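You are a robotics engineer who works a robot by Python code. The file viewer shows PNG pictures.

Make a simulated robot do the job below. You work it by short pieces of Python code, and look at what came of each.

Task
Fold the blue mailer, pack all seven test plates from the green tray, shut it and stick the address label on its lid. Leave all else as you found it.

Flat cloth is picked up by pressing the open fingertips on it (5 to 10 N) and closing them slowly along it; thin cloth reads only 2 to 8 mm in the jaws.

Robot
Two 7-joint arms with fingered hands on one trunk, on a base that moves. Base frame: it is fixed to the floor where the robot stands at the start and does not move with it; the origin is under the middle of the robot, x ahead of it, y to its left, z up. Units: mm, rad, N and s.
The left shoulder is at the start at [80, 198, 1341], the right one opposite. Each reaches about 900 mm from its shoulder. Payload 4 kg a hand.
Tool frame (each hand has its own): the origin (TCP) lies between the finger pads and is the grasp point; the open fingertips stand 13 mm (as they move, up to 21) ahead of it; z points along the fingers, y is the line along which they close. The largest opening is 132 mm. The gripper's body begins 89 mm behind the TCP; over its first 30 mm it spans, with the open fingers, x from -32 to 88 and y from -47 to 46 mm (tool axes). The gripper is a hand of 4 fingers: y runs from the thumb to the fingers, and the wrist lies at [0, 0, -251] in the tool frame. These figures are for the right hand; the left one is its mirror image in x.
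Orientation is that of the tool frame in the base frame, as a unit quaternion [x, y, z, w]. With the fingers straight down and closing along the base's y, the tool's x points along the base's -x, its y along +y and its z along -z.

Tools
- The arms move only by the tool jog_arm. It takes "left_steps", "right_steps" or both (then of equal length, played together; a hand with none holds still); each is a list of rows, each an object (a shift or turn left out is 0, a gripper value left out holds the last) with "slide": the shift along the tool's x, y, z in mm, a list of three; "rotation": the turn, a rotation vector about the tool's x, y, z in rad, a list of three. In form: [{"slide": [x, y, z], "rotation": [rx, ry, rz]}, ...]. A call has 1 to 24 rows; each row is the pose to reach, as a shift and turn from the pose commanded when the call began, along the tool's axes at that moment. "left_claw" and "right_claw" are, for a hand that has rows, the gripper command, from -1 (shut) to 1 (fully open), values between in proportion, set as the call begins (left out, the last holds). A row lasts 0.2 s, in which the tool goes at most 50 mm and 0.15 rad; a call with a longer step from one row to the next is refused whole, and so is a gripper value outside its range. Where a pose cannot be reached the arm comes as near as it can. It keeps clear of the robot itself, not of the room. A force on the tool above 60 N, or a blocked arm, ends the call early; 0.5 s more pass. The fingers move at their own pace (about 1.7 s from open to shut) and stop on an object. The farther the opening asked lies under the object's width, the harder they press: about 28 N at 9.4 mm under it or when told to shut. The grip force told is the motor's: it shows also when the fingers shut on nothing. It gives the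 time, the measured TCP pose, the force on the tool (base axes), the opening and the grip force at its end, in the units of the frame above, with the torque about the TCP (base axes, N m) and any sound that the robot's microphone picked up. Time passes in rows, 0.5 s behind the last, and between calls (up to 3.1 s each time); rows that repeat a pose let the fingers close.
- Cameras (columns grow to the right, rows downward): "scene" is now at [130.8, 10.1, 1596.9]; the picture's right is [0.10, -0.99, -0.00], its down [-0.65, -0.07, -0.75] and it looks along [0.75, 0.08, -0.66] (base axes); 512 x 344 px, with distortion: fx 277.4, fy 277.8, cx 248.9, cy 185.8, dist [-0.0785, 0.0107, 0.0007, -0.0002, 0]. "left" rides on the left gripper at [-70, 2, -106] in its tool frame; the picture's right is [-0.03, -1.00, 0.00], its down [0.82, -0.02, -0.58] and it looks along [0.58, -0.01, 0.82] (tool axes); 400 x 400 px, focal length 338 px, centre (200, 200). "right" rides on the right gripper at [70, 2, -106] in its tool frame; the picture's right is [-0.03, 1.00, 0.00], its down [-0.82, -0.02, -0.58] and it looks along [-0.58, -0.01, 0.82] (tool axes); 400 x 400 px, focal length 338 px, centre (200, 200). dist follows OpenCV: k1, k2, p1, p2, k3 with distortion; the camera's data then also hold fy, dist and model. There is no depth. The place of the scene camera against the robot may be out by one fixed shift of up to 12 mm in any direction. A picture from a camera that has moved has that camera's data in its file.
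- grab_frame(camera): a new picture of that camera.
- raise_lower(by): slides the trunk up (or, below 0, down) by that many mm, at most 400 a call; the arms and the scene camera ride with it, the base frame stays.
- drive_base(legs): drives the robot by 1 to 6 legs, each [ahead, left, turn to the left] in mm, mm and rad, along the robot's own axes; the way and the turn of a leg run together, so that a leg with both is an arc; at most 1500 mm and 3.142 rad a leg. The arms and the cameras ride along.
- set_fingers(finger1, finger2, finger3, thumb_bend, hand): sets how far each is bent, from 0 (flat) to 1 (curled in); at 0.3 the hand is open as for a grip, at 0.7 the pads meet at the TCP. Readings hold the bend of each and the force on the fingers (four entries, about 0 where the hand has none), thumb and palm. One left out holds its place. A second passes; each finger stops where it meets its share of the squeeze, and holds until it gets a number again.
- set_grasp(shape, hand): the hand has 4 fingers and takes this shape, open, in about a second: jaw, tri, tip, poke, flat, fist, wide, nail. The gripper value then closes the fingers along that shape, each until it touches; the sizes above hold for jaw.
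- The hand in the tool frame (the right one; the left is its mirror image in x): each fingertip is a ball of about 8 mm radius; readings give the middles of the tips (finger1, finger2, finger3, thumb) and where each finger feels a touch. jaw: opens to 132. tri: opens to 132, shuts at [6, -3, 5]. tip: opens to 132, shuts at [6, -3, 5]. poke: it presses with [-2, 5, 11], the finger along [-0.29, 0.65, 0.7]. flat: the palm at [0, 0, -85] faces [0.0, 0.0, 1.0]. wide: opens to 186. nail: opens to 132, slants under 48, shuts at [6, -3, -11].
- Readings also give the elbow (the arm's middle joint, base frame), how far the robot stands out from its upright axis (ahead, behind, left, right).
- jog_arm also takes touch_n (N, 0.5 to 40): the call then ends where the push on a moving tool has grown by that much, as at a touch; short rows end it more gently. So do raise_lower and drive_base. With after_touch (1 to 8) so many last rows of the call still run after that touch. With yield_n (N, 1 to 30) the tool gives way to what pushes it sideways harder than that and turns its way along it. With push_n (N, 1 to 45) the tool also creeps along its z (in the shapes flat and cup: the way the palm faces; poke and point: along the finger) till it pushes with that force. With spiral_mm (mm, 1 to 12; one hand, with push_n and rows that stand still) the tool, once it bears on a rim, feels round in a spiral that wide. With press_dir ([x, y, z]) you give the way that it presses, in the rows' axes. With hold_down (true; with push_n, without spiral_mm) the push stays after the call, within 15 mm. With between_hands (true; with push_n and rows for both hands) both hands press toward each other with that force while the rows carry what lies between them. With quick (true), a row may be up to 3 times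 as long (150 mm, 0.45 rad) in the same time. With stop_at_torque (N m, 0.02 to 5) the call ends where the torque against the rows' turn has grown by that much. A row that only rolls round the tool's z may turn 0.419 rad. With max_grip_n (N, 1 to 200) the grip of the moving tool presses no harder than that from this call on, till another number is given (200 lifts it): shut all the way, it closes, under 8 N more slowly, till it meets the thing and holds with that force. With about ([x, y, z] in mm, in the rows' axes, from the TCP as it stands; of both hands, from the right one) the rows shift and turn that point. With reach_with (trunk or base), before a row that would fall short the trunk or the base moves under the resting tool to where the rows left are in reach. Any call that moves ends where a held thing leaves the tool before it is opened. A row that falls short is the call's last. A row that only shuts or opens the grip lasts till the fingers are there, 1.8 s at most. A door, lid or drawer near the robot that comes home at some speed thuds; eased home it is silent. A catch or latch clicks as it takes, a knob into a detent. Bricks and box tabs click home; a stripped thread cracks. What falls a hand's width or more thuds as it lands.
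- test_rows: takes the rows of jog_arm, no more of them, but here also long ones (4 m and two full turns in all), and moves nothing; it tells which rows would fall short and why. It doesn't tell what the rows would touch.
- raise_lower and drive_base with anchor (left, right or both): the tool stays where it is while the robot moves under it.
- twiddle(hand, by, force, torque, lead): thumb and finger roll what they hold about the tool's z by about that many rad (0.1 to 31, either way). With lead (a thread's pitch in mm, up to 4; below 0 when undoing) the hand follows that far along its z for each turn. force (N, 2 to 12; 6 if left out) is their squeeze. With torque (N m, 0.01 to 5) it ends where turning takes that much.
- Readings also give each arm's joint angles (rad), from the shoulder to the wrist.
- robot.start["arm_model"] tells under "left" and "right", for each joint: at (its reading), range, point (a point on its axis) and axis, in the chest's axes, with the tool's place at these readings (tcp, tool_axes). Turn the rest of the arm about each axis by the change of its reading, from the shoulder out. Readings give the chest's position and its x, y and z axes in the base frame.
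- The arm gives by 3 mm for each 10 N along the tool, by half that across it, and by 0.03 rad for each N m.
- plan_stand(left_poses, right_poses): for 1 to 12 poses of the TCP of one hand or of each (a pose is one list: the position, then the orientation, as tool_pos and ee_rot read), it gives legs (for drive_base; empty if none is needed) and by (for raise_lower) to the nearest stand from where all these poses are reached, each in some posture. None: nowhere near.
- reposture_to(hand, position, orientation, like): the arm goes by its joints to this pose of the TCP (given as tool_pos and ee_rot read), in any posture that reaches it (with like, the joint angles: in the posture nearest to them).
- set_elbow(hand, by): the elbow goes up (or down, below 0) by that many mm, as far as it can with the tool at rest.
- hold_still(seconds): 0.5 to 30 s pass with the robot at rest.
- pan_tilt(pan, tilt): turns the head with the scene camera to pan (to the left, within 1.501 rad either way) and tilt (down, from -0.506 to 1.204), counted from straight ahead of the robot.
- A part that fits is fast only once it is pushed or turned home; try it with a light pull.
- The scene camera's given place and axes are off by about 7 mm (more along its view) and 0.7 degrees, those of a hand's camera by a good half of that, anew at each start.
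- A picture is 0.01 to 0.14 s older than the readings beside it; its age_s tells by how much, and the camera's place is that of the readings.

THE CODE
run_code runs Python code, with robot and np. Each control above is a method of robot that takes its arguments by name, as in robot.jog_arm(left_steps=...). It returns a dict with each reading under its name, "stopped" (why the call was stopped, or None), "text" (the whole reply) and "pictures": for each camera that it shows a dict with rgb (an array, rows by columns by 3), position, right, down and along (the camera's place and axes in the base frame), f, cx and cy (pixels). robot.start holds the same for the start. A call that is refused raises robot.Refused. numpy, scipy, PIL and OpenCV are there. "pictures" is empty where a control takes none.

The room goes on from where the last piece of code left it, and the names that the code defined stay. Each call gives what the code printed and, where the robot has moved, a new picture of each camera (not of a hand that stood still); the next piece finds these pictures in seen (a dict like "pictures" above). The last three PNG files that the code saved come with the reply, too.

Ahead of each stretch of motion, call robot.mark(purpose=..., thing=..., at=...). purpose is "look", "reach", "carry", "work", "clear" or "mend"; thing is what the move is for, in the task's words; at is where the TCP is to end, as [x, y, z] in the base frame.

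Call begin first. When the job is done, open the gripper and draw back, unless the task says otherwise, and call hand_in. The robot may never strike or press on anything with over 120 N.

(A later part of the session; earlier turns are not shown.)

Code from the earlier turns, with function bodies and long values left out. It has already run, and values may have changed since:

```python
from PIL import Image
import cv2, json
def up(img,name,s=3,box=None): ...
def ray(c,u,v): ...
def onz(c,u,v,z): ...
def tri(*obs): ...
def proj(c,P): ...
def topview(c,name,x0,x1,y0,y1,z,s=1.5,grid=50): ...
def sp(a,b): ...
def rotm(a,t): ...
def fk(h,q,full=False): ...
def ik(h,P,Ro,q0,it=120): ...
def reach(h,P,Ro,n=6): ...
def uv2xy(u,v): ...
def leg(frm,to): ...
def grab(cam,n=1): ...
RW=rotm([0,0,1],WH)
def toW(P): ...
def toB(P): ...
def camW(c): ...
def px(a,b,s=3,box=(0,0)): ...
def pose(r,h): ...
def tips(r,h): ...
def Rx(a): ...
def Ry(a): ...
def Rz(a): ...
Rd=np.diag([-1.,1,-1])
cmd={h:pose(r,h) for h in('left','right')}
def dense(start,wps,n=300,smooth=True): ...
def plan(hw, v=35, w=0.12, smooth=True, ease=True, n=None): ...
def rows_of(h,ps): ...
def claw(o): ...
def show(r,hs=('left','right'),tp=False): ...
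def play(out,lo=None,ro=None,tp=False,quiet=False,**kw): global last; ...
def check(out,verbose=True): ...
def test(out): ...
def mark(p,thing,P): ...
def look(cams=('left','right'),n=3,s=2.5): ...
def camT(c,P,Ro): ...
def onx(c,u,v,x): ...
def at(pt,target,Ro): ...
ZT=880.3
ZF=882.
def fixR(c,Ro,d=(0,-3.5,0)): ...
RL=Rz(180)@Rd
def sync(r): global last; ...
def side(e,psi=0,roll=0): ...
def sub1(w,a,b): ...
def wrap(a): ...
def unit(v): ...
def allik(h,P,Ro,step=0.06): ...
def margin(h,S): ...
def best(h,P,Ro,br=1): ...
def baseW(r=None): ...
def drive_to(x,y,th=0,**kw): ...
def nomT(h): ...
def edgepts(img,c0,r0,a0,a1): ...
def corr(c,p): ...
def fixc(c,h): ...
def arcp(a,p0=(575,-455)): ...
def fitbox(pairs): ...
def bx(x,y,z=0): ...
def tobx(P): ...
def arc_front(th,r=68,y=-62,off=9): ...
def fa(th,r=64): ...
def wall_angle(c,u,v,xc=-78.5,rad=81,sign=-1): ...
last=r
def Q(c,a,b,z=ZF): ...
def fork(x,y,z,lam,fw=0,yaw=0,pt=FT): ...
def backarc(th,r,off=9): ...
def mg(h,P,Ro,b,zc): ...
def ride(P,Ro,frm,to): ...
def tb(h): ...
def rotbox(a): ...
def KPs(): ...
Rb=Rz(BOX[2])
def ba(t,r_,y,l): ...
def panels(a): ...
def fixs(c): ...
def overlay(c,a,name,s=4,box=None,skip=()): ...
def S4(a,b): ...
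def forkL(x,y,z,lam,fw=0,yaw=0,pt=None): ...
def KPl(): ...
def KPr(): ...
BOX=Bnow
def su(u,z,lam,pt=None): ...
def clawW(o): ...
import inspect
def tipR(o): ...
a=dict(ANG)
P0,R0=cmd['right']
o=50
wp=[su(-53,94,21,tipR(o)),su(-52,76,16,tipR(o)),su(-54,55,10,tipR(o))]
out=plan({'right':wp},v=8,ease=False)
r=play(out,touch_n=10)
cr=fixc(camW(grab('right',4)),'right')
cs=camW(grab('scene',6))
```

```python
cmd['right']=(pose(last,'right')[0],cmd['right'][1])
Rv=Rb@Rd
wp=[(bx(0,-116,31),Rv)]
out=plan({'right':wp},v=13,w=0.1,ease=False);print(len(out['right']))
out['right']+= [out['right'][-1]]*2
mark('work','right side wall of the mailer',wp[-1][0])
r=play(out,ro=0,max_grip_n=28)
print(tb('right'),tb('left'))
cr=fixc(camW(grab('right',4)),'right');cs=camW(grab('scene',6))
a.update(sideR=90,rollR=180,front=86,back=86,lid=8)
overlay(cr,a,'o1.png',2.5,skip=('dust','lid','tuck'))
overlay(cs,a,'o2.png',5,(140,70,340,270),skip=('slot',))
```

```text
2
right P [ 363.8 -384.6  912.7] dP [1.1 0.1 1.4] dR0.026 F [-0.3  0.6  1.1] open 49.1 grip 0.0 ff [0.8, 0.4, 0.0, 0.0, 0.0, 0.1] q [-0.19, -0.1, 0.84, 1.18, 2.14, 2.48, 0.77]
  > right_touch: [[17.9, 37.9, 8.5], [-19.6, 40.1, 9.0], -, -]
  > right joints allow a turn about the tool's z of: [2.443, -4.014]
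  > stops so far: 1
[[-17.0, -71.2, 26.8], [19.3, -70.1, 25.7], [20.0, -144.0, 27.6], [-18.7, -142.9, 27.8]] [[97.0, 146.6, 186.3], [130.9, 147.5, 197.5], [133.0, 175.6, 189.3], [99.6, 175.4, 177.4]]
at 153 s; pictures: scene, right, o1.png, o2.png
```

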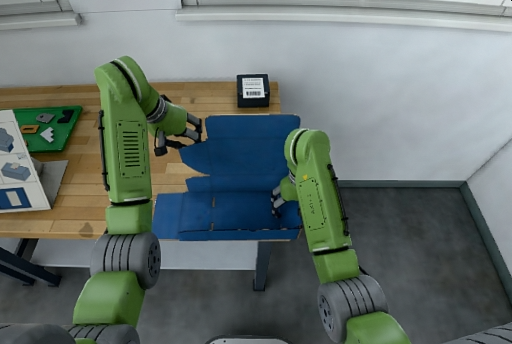

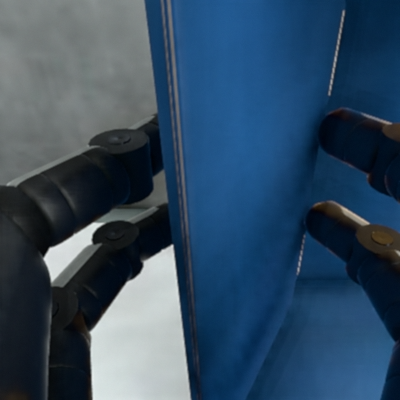

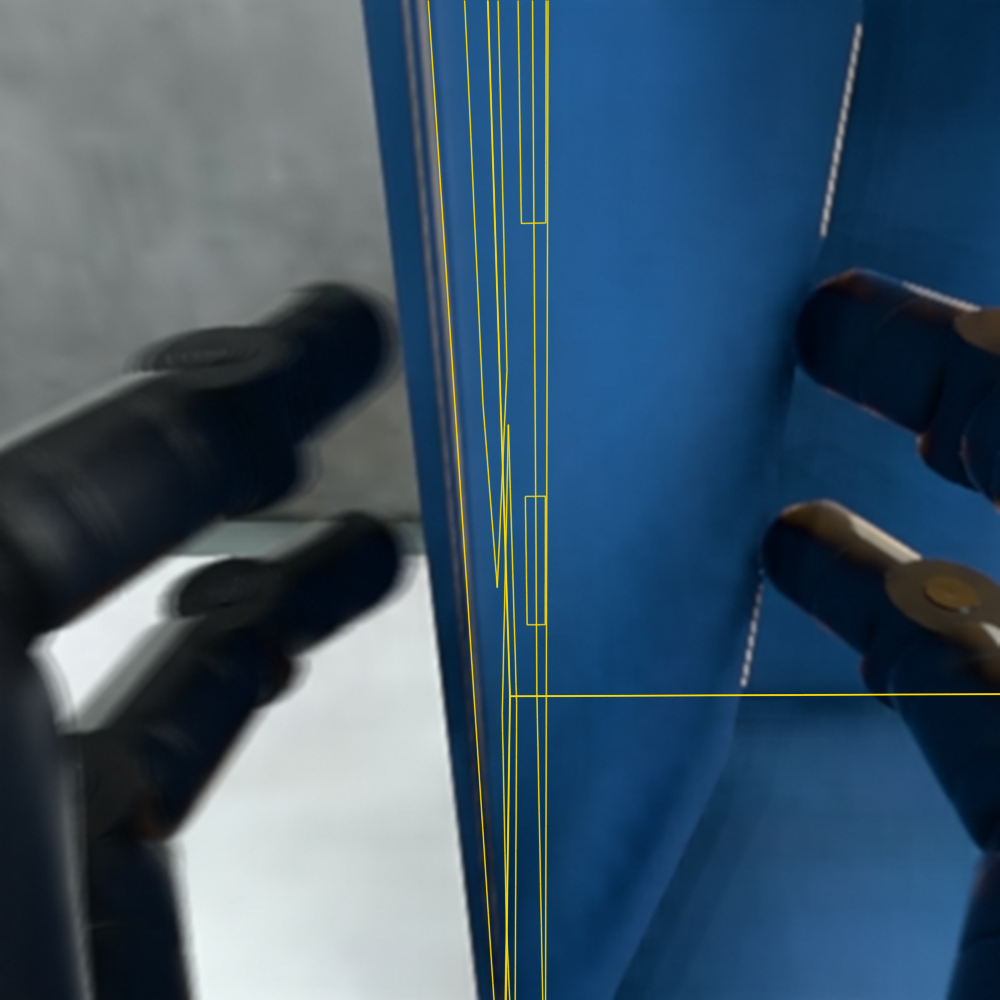

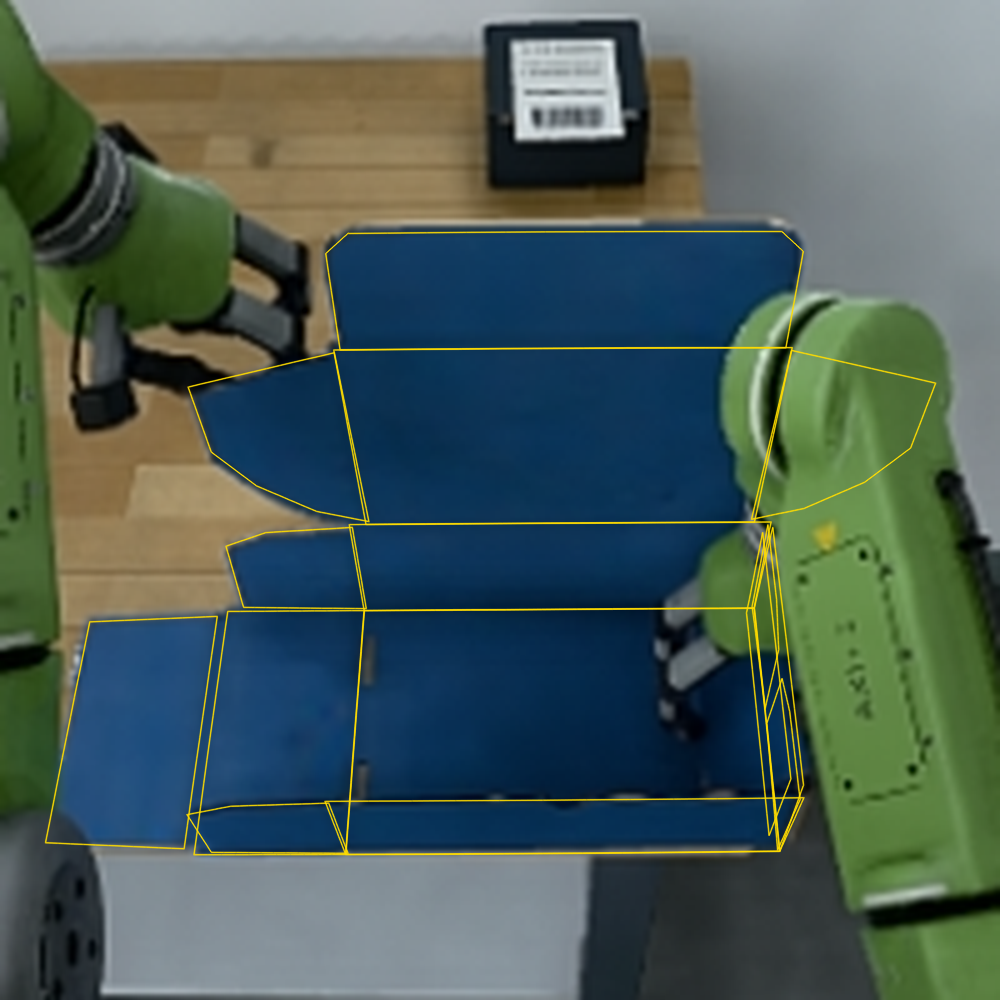

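```python
r=play({'right':[cmd['right']]*3},ro=0)
print(tb('right'),r['right_bend'])
cr=fixc(camW(grab('right',2)),'right')
overlay(cr,a,'o1.png',2.5,skip=('dust','lid','tuck'))
```

```text
right P [ 363.5 -384.8  912.2] dP [ 0.9 -0.1  0.9] dR0.023 F [ 0.1 -1.2  0.3] open 12.4 grip 27.7 ff [17.3, 18.0, 17.4, 0.0, 18.4, 0.0] q [-0.19, -0.1, 0.84, 1.18, 2.15, 2.48, 0.77]
  > right_touch: [[17.3, 20.0, 3.4], [-19.1, 21.7, 3.9], [-18.2, 13.3, -2.7], [19.4, 11.0, -1.8]]
  > right joints allow a turn about the tool's z of: [2.443, -4.014]
  > stops so far: 1
[[-17.8, -91.4, 28.6], [19.0, -88.5, 28.5], [18.5, -107.7, 33.7], [-17.9, -110.3, 34.6]] [0.61, 0.59, 0.78, 0.78]
at 154 s; pictures: scene, right, o1.png
```

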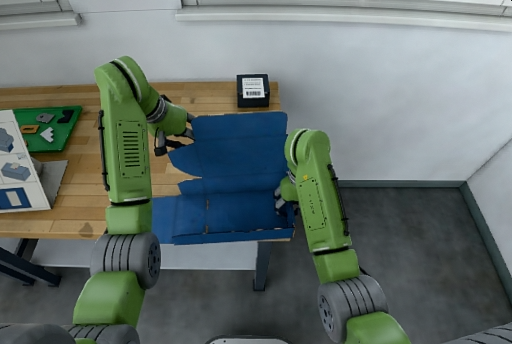

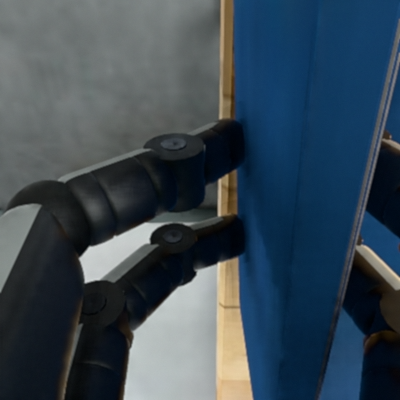

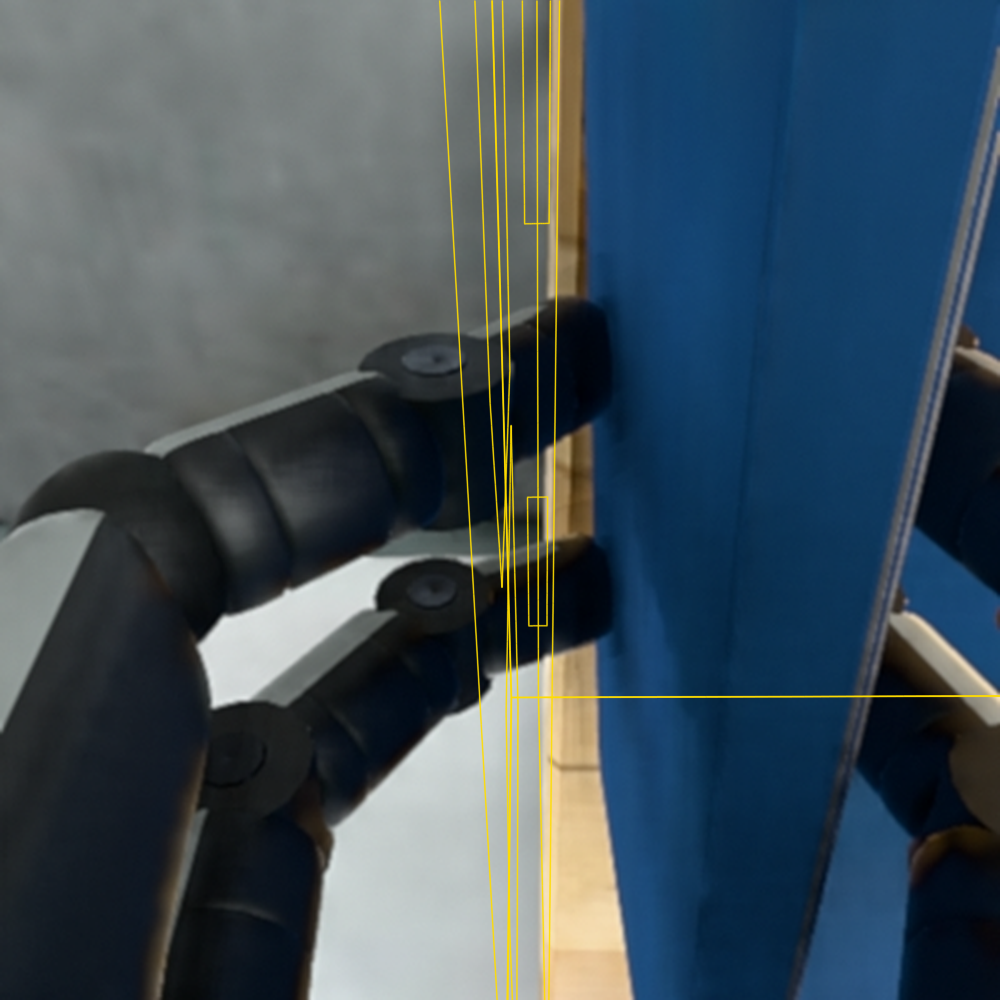

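```python
print([l for l in last['text'].split('\n') if 'ound' in l or 'click' in l or 'heard' in l], [k for k in last if not k.startswith(('left','right'))])
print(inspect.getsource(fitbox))
cs=camW(grab('scene',8));cl=fixc(camW(grab('left',3)),'left')
BOX0=np.array(BOX).copy()
def setbox(x,y,th):
    global BOX,Rb
    BOX=np.array([x,y,th],float);Rb=Rz(th)
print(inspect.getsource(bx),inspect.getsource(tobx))
setbox(352,-251,4.6)
a.update(sideR=90,rollR=180,front=86,back=86,lid=3)
overlay(cs,a,'o2.png',5,(130,70,330,270))
up(cs['rgb'],'o3.png',5,(130,70,330,270))
```

```text
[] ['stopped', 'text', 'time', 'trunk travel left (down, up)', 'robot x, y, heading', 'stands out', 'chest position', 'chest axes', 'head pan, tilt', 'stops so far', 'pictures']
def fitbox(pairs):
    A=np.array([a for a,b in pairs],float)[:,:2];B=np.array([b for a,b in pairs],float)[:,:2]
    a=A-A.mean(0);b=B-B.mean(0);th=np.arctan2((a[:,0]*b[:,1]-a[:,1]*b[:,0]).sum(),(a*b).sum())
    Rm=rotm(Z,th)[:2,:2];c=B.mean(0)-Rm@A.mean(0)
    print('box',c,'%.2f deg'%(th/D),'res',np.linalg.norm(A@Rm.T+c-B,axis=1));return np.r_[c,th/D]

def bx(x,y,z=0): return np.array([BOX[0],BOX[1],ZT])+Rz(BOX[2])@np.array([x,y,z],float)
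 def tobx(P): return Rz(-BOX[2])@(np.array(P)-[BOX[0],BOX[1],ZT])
at 154 s; pictures: o2.png, o3.png
```

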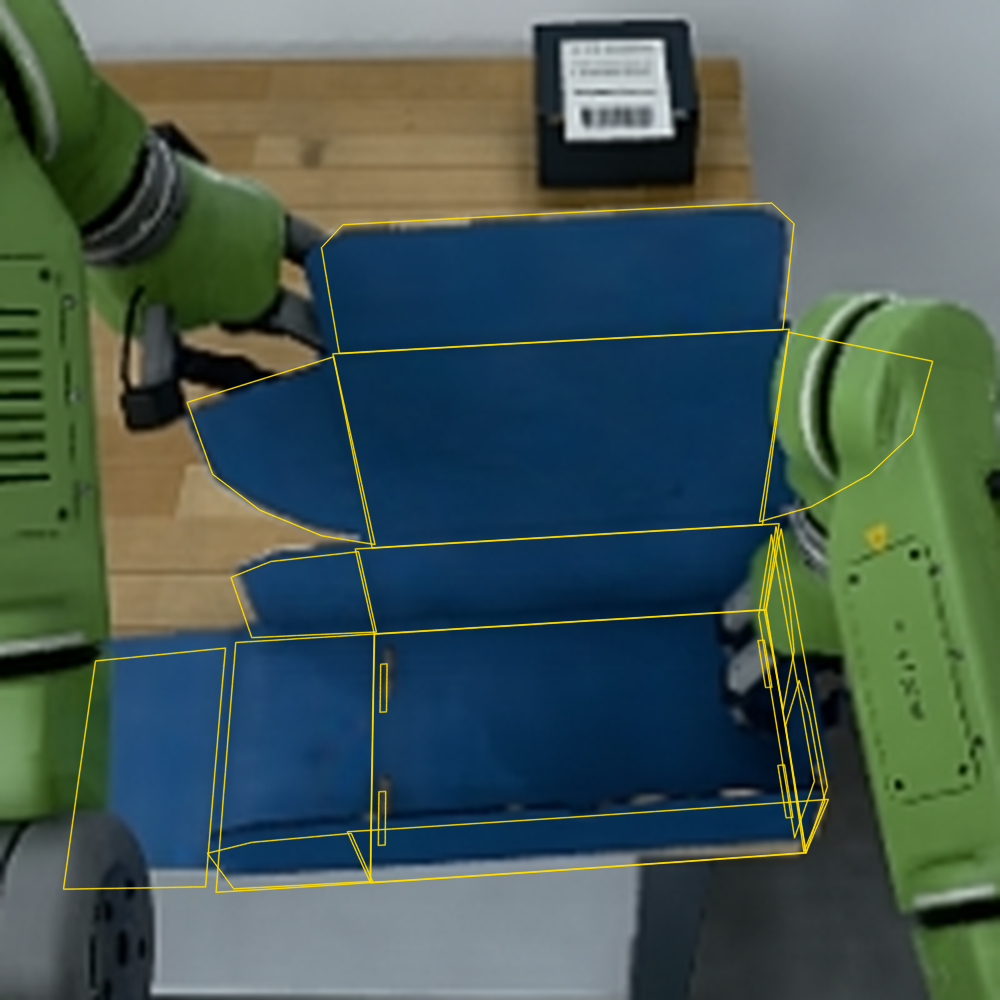

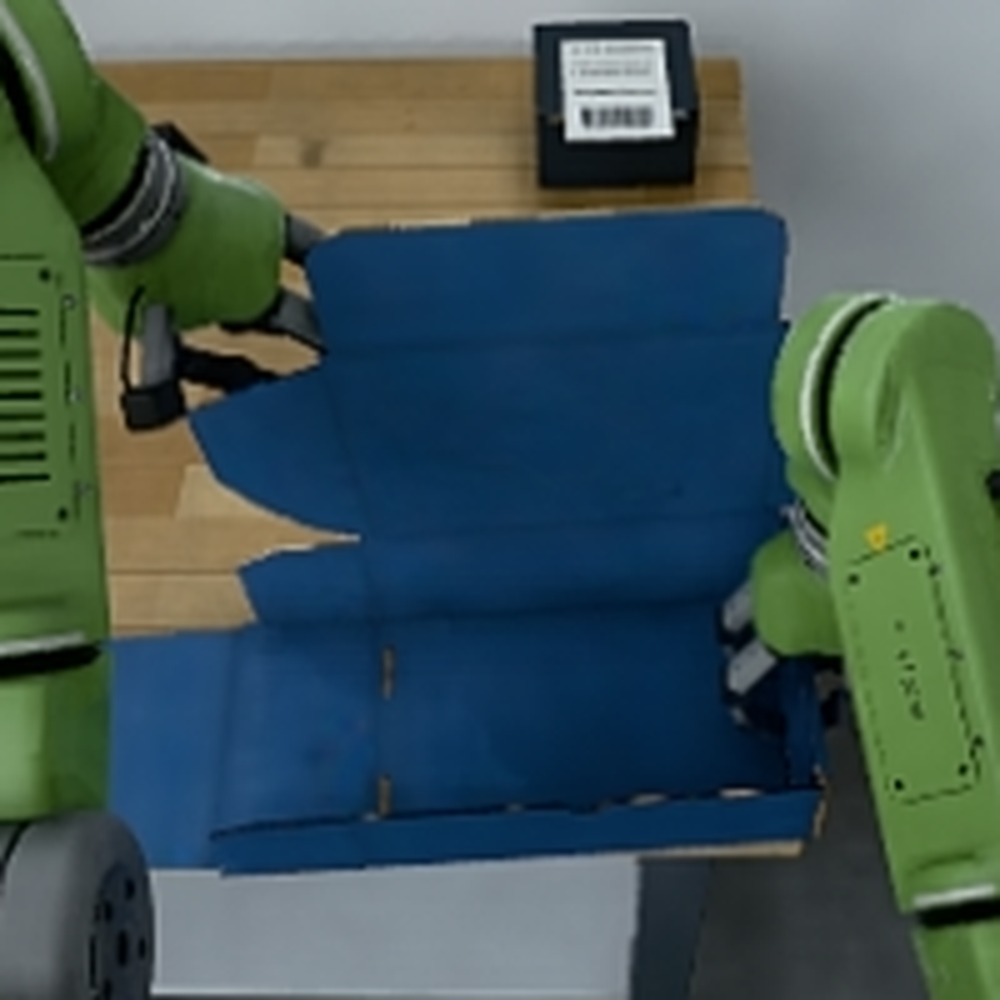

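```python
cr=fixc(camW(grab('right',4)),'right')
up(np.clip((np.asarray(cr['rgb'])/255.)**0.7*300,0,255).astype(np.uint8),'o3.png',2.5)
def S5(u,v,z): return onz(cs,130+u/5-0.5,70+v/5-0.5,z)
pairs=[((57.8,113.5),S5(390,648,ZF)),((25.5,113.5),S5(388,697,ZF)),((-25.5,113.5),S5(385,777,ZF)),((-80.5,119.5),S5(368,866,ZT)),((-80.5,-119.5),S5(800,841,ZT)),((79.5,119.5),S5(378,620,ZF))]
b=fitbox(pairs);setbox(*b)
for p in [(585,5),(592,400),(600,760)]: print('base',tobx(Q(cr,*p,ZT+1)).round(1))
for p in [(996,55),(900,520),(793,995)]: print('top',tobx(Q(cr,*p,ZT+86)).round(1))
print(tb('right'),tobx(cr['position']))
overlay(cr,a,'o1.png',2.5,skip=('dust','lid','tuck'))
overlay(cs,a,'o2.png',5,(130,70,330,270))
```

```text
box [ 360.3 -251.8] 3.77 deg res [1.8 1.5 1.7 1.8 2.7 0.8]
base [ -60.4 -120.9    1. ]
base [  -0.4 -120.9    1. ]
base [  95.7 -120.6    1. ]
top [ -62.5 -105.6   86. ]
top [ -33.8 -105.1   86. ]
top [  31.3 -104.9   86. ]
[[-22.9, -107.3, 28.6], [14.0, -106.4, 28.5], [12.5, -125.5, 33.7], [-24.0, -126.2, 34.6]] [ -69.4 -129.   134.1]
at 154 s; pictures: o3.png, o1.png, o2.png
```

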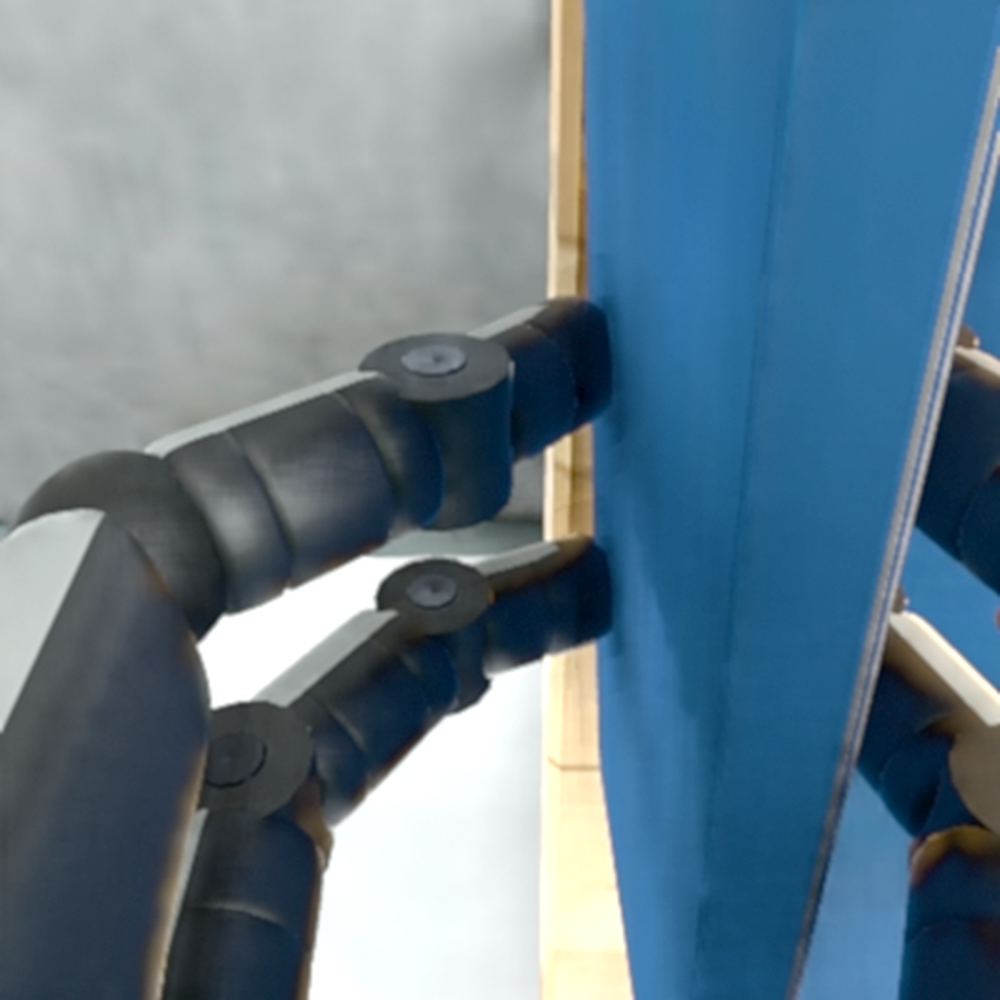

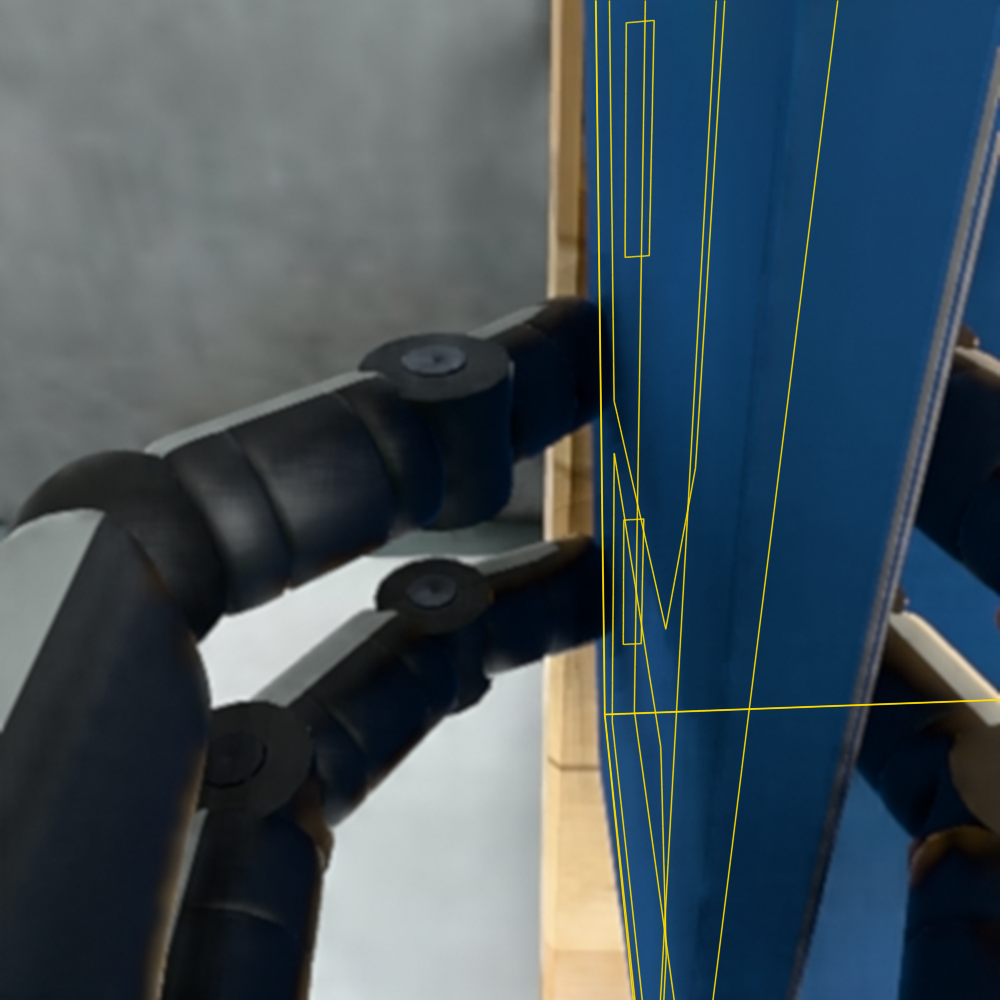

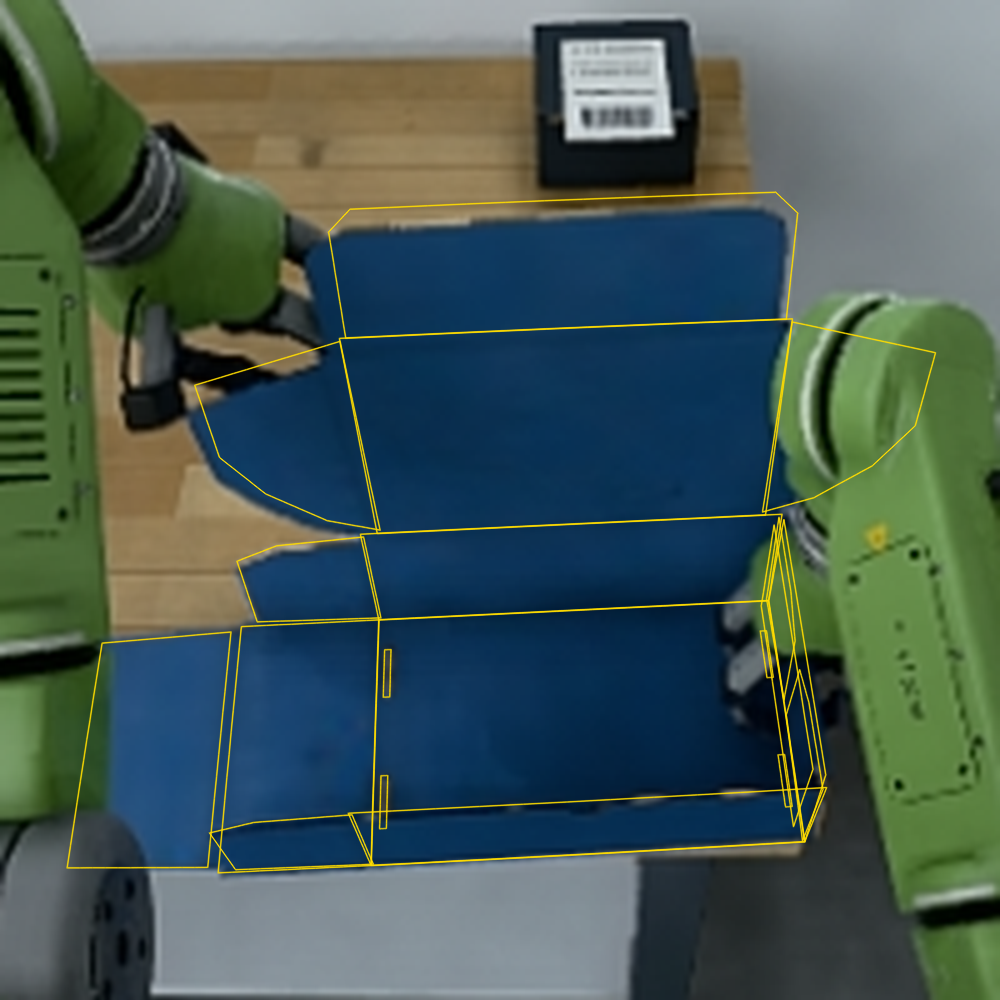

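```python
P0,R0=cmd['right'];c0=bx(-4,-116,30);dR=Rz(3.5)
PL,RL0=cmd['left']
wp=[(c0+dR@(P0-c0),dR@R0)];wl=[(c0+dR@(PL-c0)+[0,8,0],dR@RL0)]
out=plan({'right':wp,'left':wl},v=9,ease=False)
mark('carry','mailer',wp[-1][0])
r=play(out)
c=np.array([BOX[0],BOX[1],c0[2]]);c=c0+dR@(c-c0);setbox(c[0],c[1],BOX[2]+3.5)
mark('clear','right side wall of the mailer',wp[-1][0])
r=play({'right':[cmd['right']]},ro=clawW(58))
print(tb('right'),r['right_bend'])
cr=fixc(camW(grab('right',2)),'right');cs=camW(grab('scene',4))
overlay(cr,a,'o1.png',2.5,skip=('dust','lid','tuck'))
overlay(cs,a,'o2.png',5,(130,70,330,270))
```

```text
right P [ 364.7 -384.9  912.6] dP [ 1.1 -0.2  1.3] dR0.023 F [ 0.4 -0.1  0.1] open 10.5 grip 27.6 ff [18.2, 17.6, 17.8, 0.0, 18.1, 0.0] q [-0.19, -0.1, 0.84, 1.16, 2.15, 2.48, 0.72]
left P [ 455.6  -90.5 1071.3] dP [ 0.4  0.4 -5. ] dR0.017 F [ 0.7  0.2 -0.1] open 13.1 grip 0.0 ff [0.3, 0.1, 0.1, 0.0, 0.1, 0.1] q [0.08, 0.08, 0.87, 1.33, 2.44, 2.52, 0.67]
  > right_touch: [[17.7, 19.4, 3.1], [-19.6, 22.9, 4.2], [-18.5, 12.2, -1.9], [19.0, 10.8, -1.3]]
  > left joints allow a turn about the tool's z of: [3.84, -2.443]
  > right joints allow a turn about the tool's z of: [2.618, -4.014]
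  > stops so far: 1
right P [ 364.4 -384.9  912.7] dP [ 0.8 -0.1  1.4] dR0.021 F [-0.3 -0.1  0. ] open 59.3 grip 0.0 ff [0.0, 0.4, 0.0, 0.1, 0.0, 0.0] q [-0.19, -0.1, 0.84, 1.16, 2.15, 2.48, 0.72]
  > right_touch: [-, [-19.2, 30.6, 6.8], -, -]
  > right joints allow a turn about the tool's z of: [2.618, -4.014]
  > stops so far: 1
[[-21.4, -92.9, 26.2], [14.7, -95.1, 27.3], [9.8, -170.6, 27.9], [-26.2, -169.0, 28.5]] [0.51, 0.51, 0.53, 0.52]
at 159 s; pictures: scene, right, left, o1.png, o2.png
```

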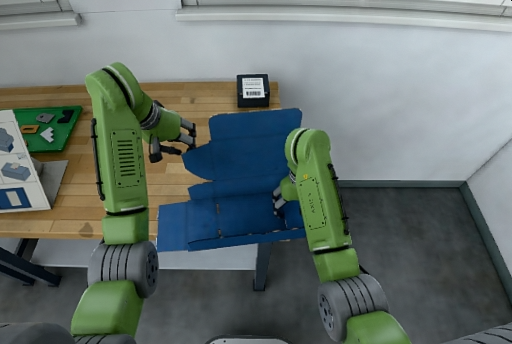

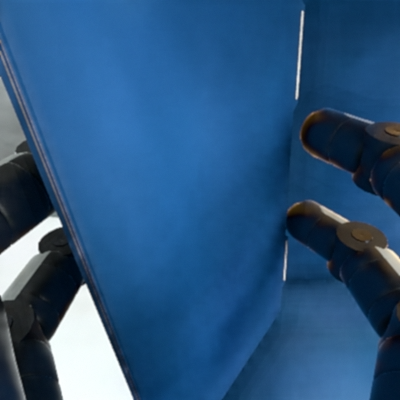

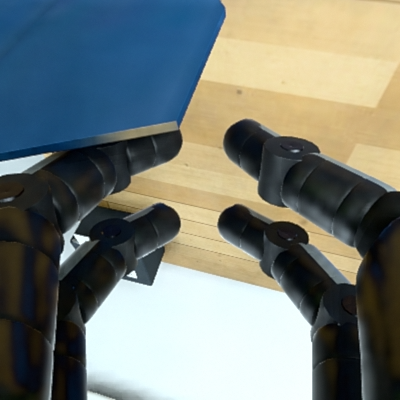

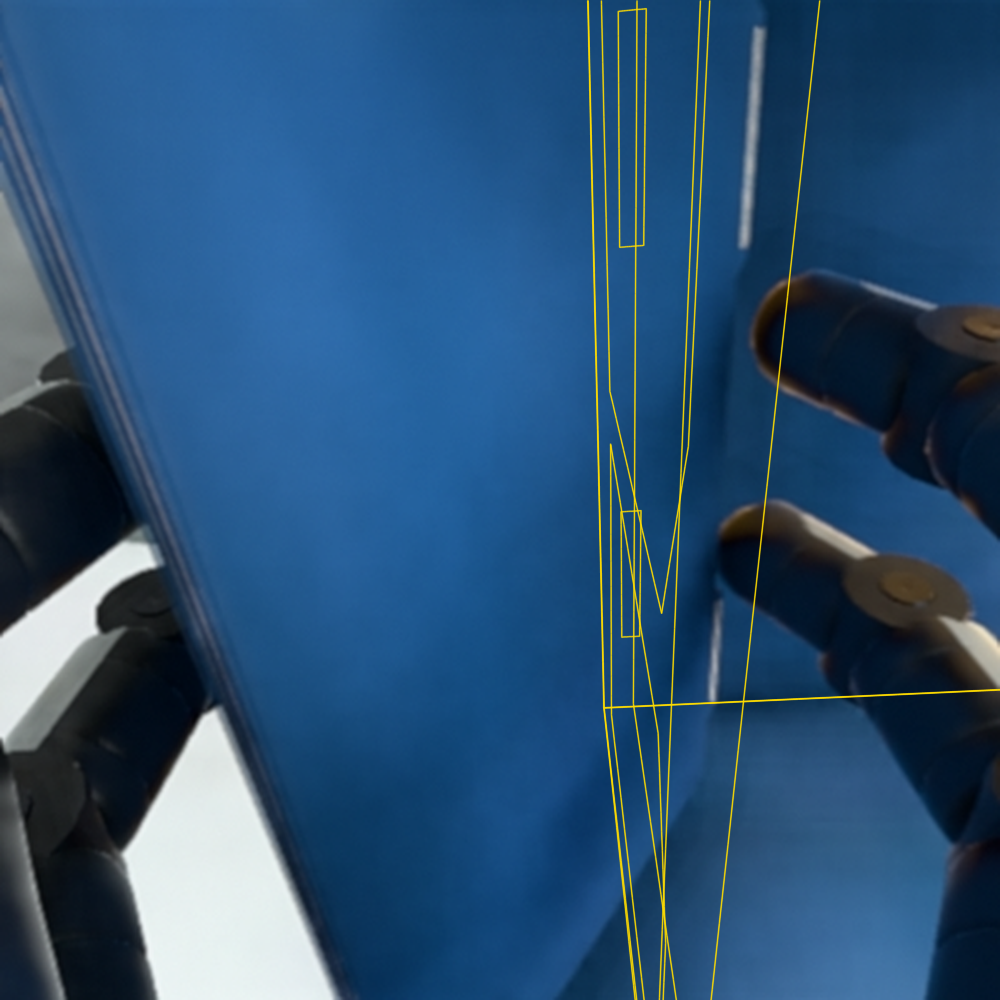

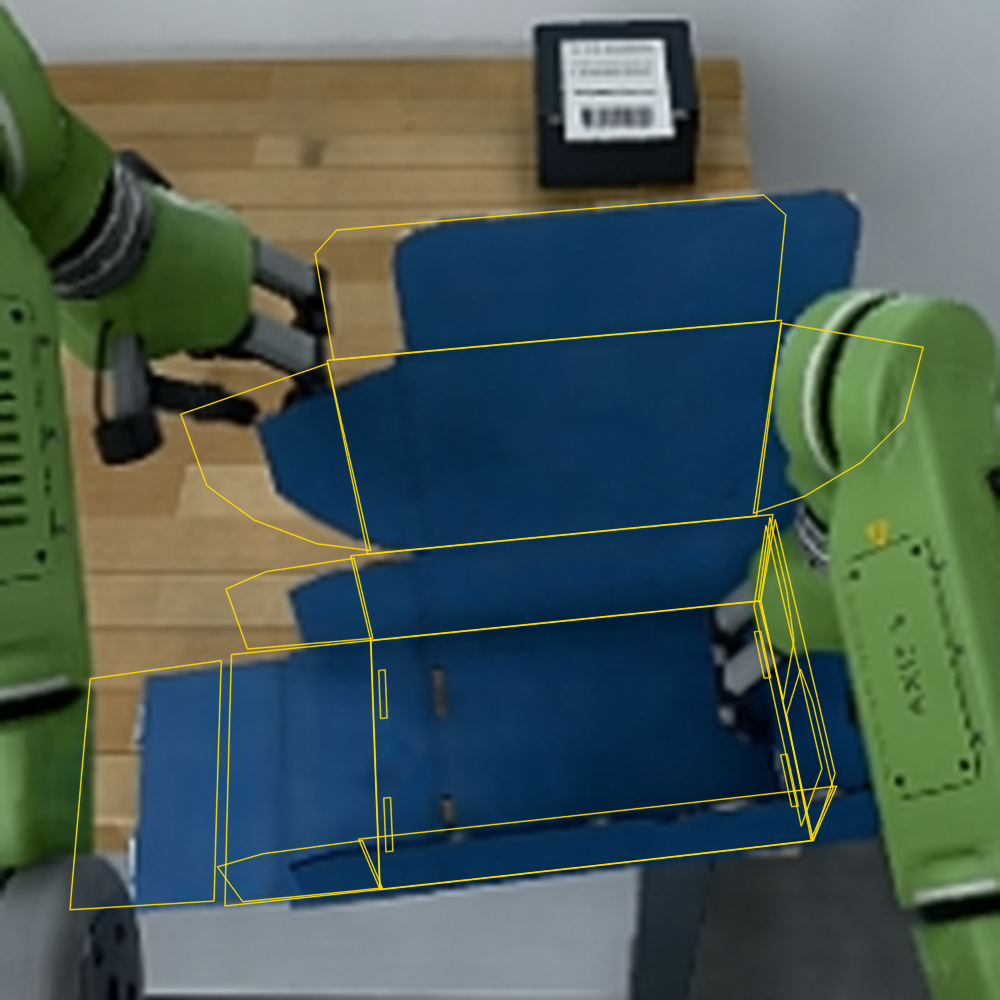

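```python
cs=camW(grab('scene',8));cr=fixc(camW(grab('right',6)),'right')
up(cs['rgb'],'o3.png',5,(130,70,330,270))
im=np.clip((np.asarray(cr['rgb'])/255.)**0.7*320,0,255).astype(np.uint8)
up(im,'o1.png',2.5)
up(im,'o2.png',10,(10,100,110,200))
```

```text
at 159 s; pictures: o3.png, o1.png, o2.png
```

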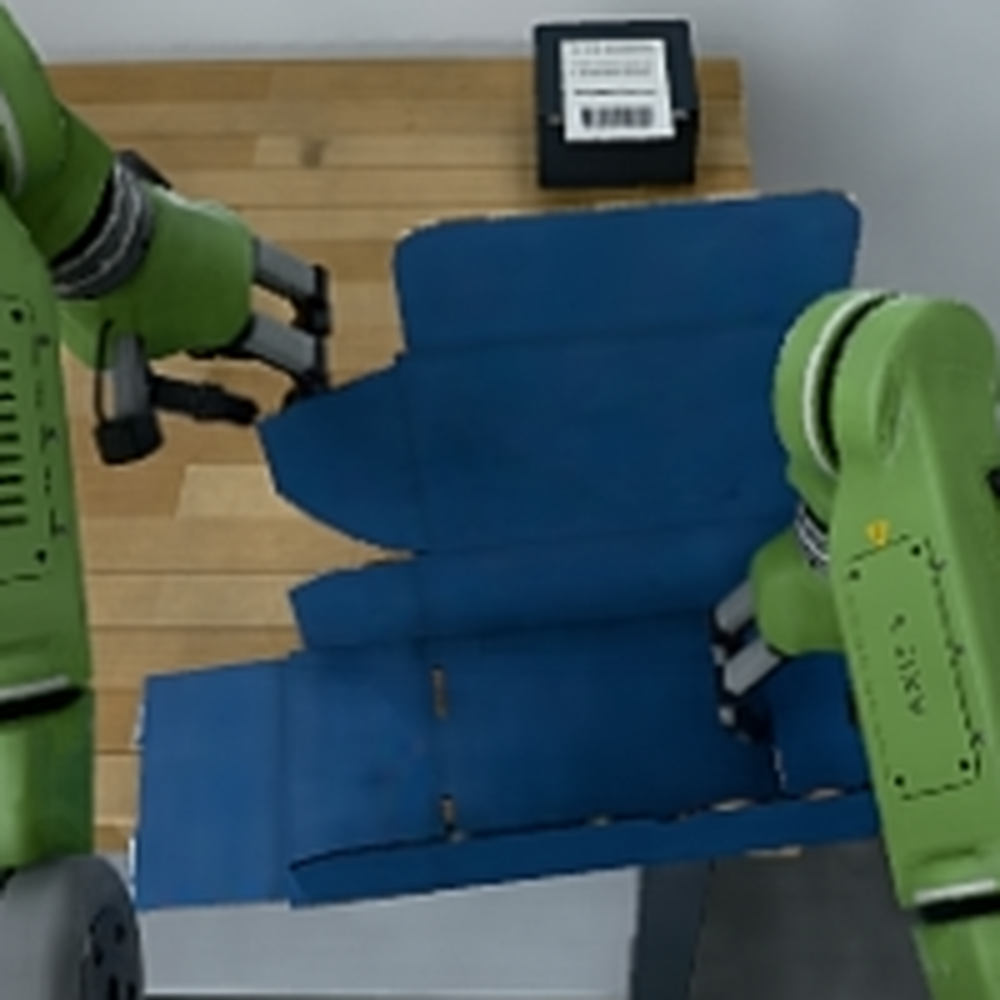

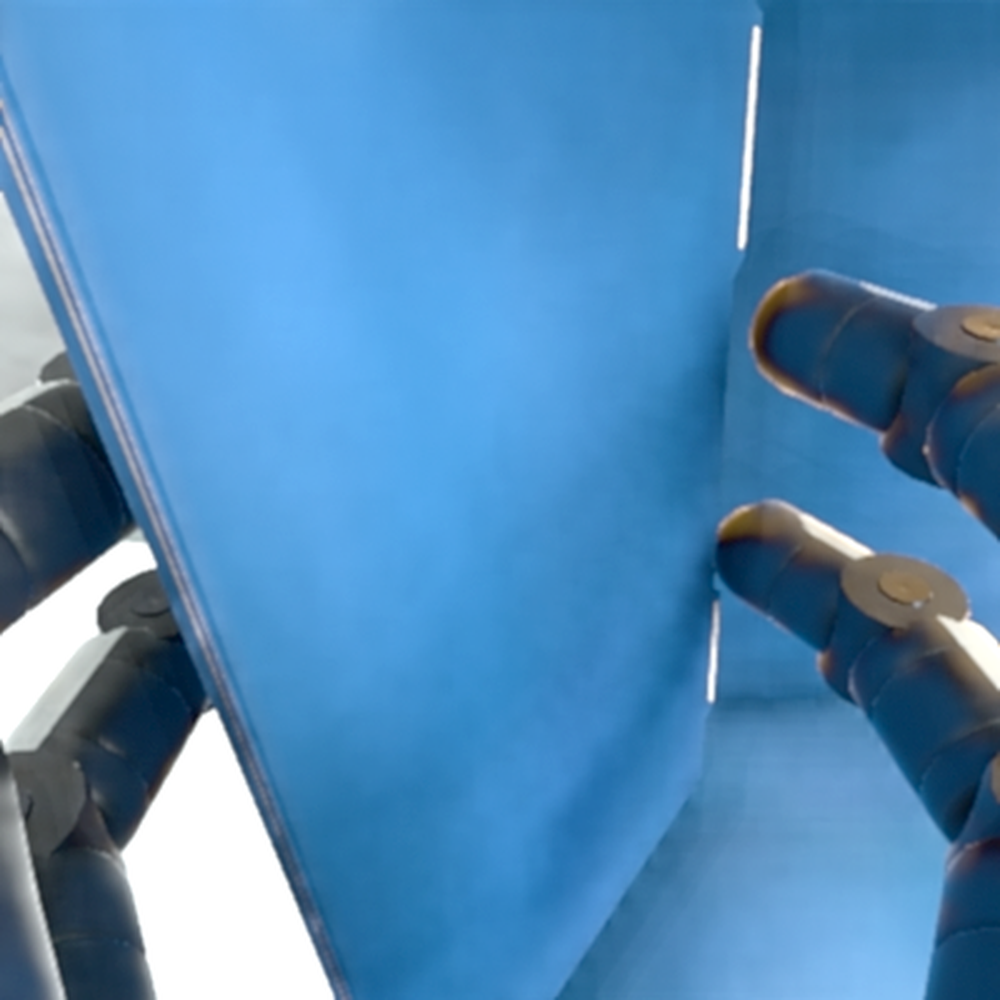

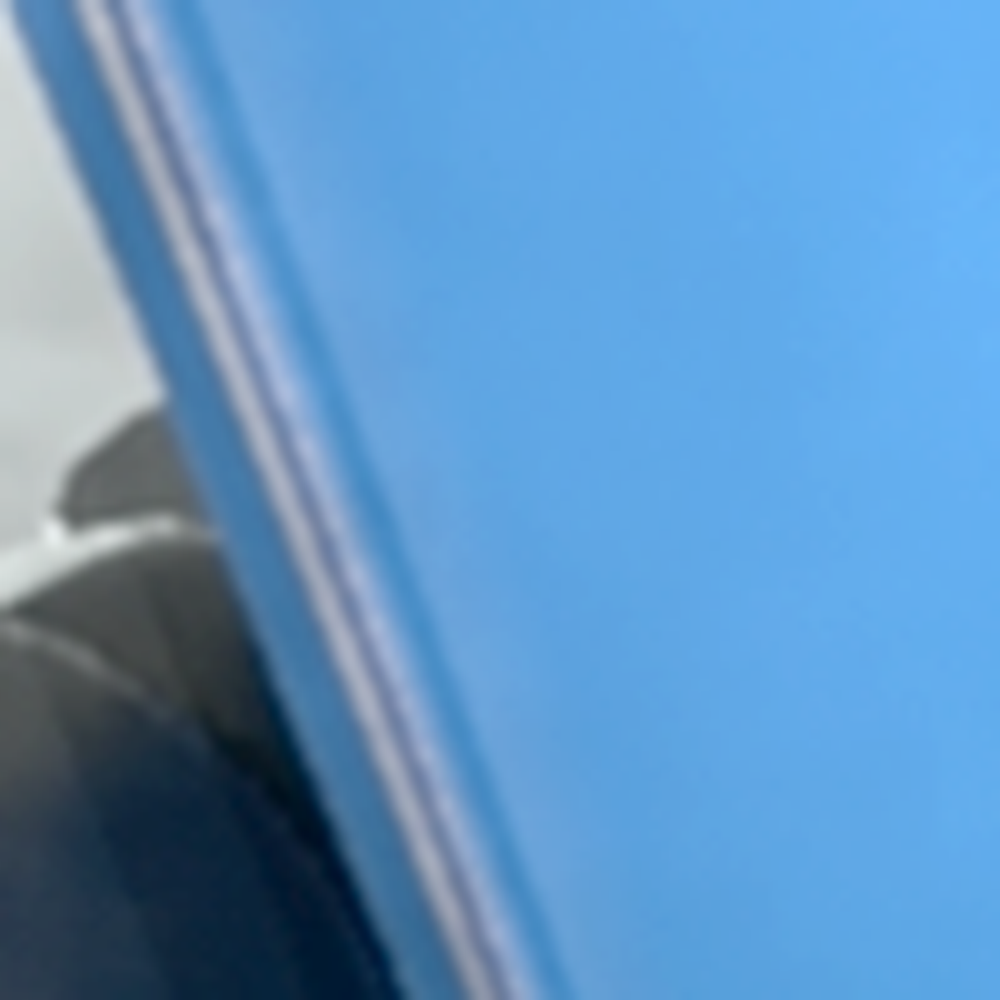

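```python
pairs=[((57.8,113.5),S5(437,668,ZF)),((25.5,113.5),S5(441,716,ZF)),((-25.5,113.5),S5(447,795,ZF)),((79.5,119.5),S5(428,640,ZF)),((-80.5,194),S5(293,908,ZT+3)),((77,288),S5(147,678,ZF)),((-77,288),S5(135,910,ZF))]
b=fitbox(pairs);setbox(*b)
print(tb('right'),tobx(cr['position']))
def onx(c,u,v,x):
    o=tobx(c['position']);d=tobx(Q(c,u,v,ZT))-o;return o+d*(x-o[0])/d[0]
for p,x in [((757,28),-57),((742,248),-26.5),((711,703),57)]: print('tab',onx(cr,*p,x).round(1))
from scipy.optimize import least_squares
def pj(c,P): return (proj(c,np.array([bx(*p) for p in P]))+0.5)*2.5
obs=np.array([(757,28),(742,248),(711,703)])
f=lambda v:(pj(cr,[(v[2]-v[3],v[0],v[1]),(v[2]-v[3]+31,v[0],v[1]),(v[2]+v[3],v[0],v[1])])-obs).ravel()
s=least_squares(f,[-80,20,0,57]);print(s.x,s.fun.round(1))
for x in (75,77,79):
    print('edge',x,onx(cr,703,775,x).round(1),onx(cr,630,890,x).round(1),onx(cr,556,998,x).round(1))
for z in (80,84,88,92):
    print('white',z,[tobx(Q(cr,*p,ZT+z)).round(1).tolist() for p in [(3,110),(172,560),(345,998)]],'outer',tobx(Q(cr,155,560,ZT+z)).round(1))
print('backcrease',tobx(Q(cr,760,701,ZF)),tobx(Q(cr,860,699,ZF)))
```

```text
box [ 353.2 -285.9] 7.15 deg res [1.2 0.9 1.4 1.3 5.5 5.1 4.6]
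[[-17.0, -59.5, 26.2], [19.1, -61.6, 27.3], [14.4, -137.1, 27.9], [-21.7, -135.6, 28.5]] [-63.5 -95.2 134.9]
tab [-57.  -79.7  70.9]
tab [-26.5 -67.9  22.9]
tab [ 57.  -67.7  25.7]
[-62.1  -1.   18.2  67.9] [ 2.4  0.2  0.2  0.  -4.2 -0.3]
edge 75 [ 75.  -68.6  27.6] [ 75.  -85.3  50.8] [ 75.  -98.7  68.3]
edge 77 [ 77.  -68.2  26.1] [ 77.  -85.1  49.6] [ 77.  -98.8  67.4]
edge 79 [ 79.  -67.8  24.5] [ 79.  -85.   48.4] [ 79.  -98.8  66.4]
white 80 [[-57.2, -126.6, 80.0], [-22.8, -126.6, 80.0], [49.4, -125.4, 80.0]] outer [ -22.9 -128.    80. ]
white 84 [[-57.6, -124.3, 84.0], [-25.8, -124.3, 84.0], [41.2, -123.2, 84.0]] outer [ -25.9 -125.6   84. ]
white 88 [[-58.1, -122.0, 88.0], [-28.8, -122.0, 88.0], [32.9, -121.0, 88.0]] outer [ -28.8 -123.2   88. ]
white 92 [[-58.5, -119.8, 92.0], [-31.7, -119.7, 92.0], [24.7, -118.8, 92.0]] outer [ -31.8 -120.8   92. ]
backcrease [ 83.6 -50.8   1.7] [ 84.3 -28.7   1.7]
at 159 s; pictures: none, as the robot has not moved
```

```python
def boxview(c,name,x0,x1,y0,y1,z,s=4,gain=(0.7,330),grid=20):
    xs=np.arange(x1,x0,-1/s);ys=np.arange(y1,y0,-1/s)
    X,Y=np.meshgrid(xs,ys,indexing='ij')
    Pw=np.stack([X.ravel(),Y.ravel(),np.full(X.size,z)],-1)@Rz(BOX[2]).T+[BOX[0],BOX[1],ZT]
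    uv=proj(c,Pw).reshape(X.shape+(2,)).astype(np.float32)
    im=cv2.remap(np.asarray(c['rgb']).astype(np.float32),uv[...,0],uv[...,1],cv2.INTER_CUBIC)
    raw=im.copy()
    im=np.ascontiguousarray(np.clip((np.clip(im,0,255)/255)**gain[0]*gain[1],0,255).astype(np.uint8))
    for x in range(int(np.ceil(x0/grid))*grid,int(x1),grid):
        r_=int((x1-x)*s);cv2.line(im,(0,r_),(10,r_),(255,255,0),1);cv2.putText(im,str(x),(12,r_+4),0,0.4,(255,255,0),1)
    for y in range(int(np.ceil(y0/grid))*grid,int(y1),grid):
        q=int((y1-y)*s);cv2.line(im,(q,0),(q,10),(255,255,0),1);cv2.putText(im,str(y),(q-12,22),0,0.4,(255,255,0),1)
    Image.fromarray(im).save(name);return raw,xs,ys
cs=camW(grab('scene',16))
raw,xs,ys=boxview(cs,'o1.png',-100,120,80,320,1.7)
pr=raw[(xs>-40)&(xs<60)].mean(0).sum(1)
for y,v in zip(ys[::4],pr[::4]):
    if 100<y<130 or 185<y<220 or y>280 and y<300: print(y,round(float(v),1),end='; ')
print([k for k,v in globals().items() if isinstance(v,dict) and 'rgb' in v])
import os;print(os.listdir('.'))
```

```text
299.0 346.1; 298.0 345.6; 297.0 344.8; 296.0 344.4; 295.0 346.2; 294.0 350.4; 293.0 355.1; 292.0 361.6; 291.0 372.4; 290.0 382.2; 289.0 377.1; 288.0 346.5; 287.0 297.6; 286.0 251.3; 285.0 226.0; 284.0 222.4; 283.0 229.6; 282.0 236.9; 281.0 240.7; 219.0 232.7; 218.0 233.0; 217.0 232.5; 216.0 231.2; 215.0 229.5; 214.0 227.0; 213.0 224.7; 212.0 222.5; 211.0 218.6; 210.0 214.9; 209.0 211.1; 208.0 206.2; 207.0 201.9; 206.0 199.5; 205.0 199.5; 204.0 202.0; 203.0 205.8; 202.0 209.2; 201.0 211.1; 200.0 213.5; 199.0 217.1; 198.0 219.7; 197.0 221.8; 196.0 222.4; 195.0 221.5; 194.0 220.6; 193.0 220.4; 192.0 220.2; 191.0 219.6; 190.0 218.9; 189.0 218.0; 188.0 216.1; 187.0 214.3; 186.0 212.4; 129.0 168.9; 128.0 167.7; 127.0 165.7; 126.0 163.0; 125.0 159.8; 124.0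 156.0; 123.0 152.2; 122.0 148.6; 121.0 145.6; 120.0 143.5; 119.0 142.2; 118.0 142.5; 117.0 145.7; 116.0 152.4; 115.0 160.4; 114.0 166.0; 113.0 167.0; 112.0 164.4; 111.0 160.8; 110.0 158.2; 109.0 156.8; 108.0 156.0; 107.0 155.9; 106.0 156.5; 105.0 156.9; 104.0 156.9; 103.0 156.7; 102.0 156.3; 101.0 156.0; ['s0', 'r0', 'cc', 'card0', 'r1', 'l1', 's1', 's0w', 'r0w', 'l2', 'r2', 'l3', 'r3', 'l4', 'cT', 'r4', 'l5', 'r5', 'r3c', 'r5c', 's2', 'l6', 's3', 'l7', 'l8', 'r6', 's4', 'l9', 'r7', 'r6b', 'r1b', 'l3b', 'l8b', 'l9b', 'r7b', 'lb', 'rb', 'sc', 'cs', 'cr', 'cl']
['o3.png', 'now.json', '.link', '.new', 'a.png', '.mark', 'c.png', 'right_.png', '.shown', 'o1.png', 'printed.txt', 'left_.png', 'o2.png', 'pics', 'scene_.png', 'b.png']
at 159 s; pictures: o1.png
```

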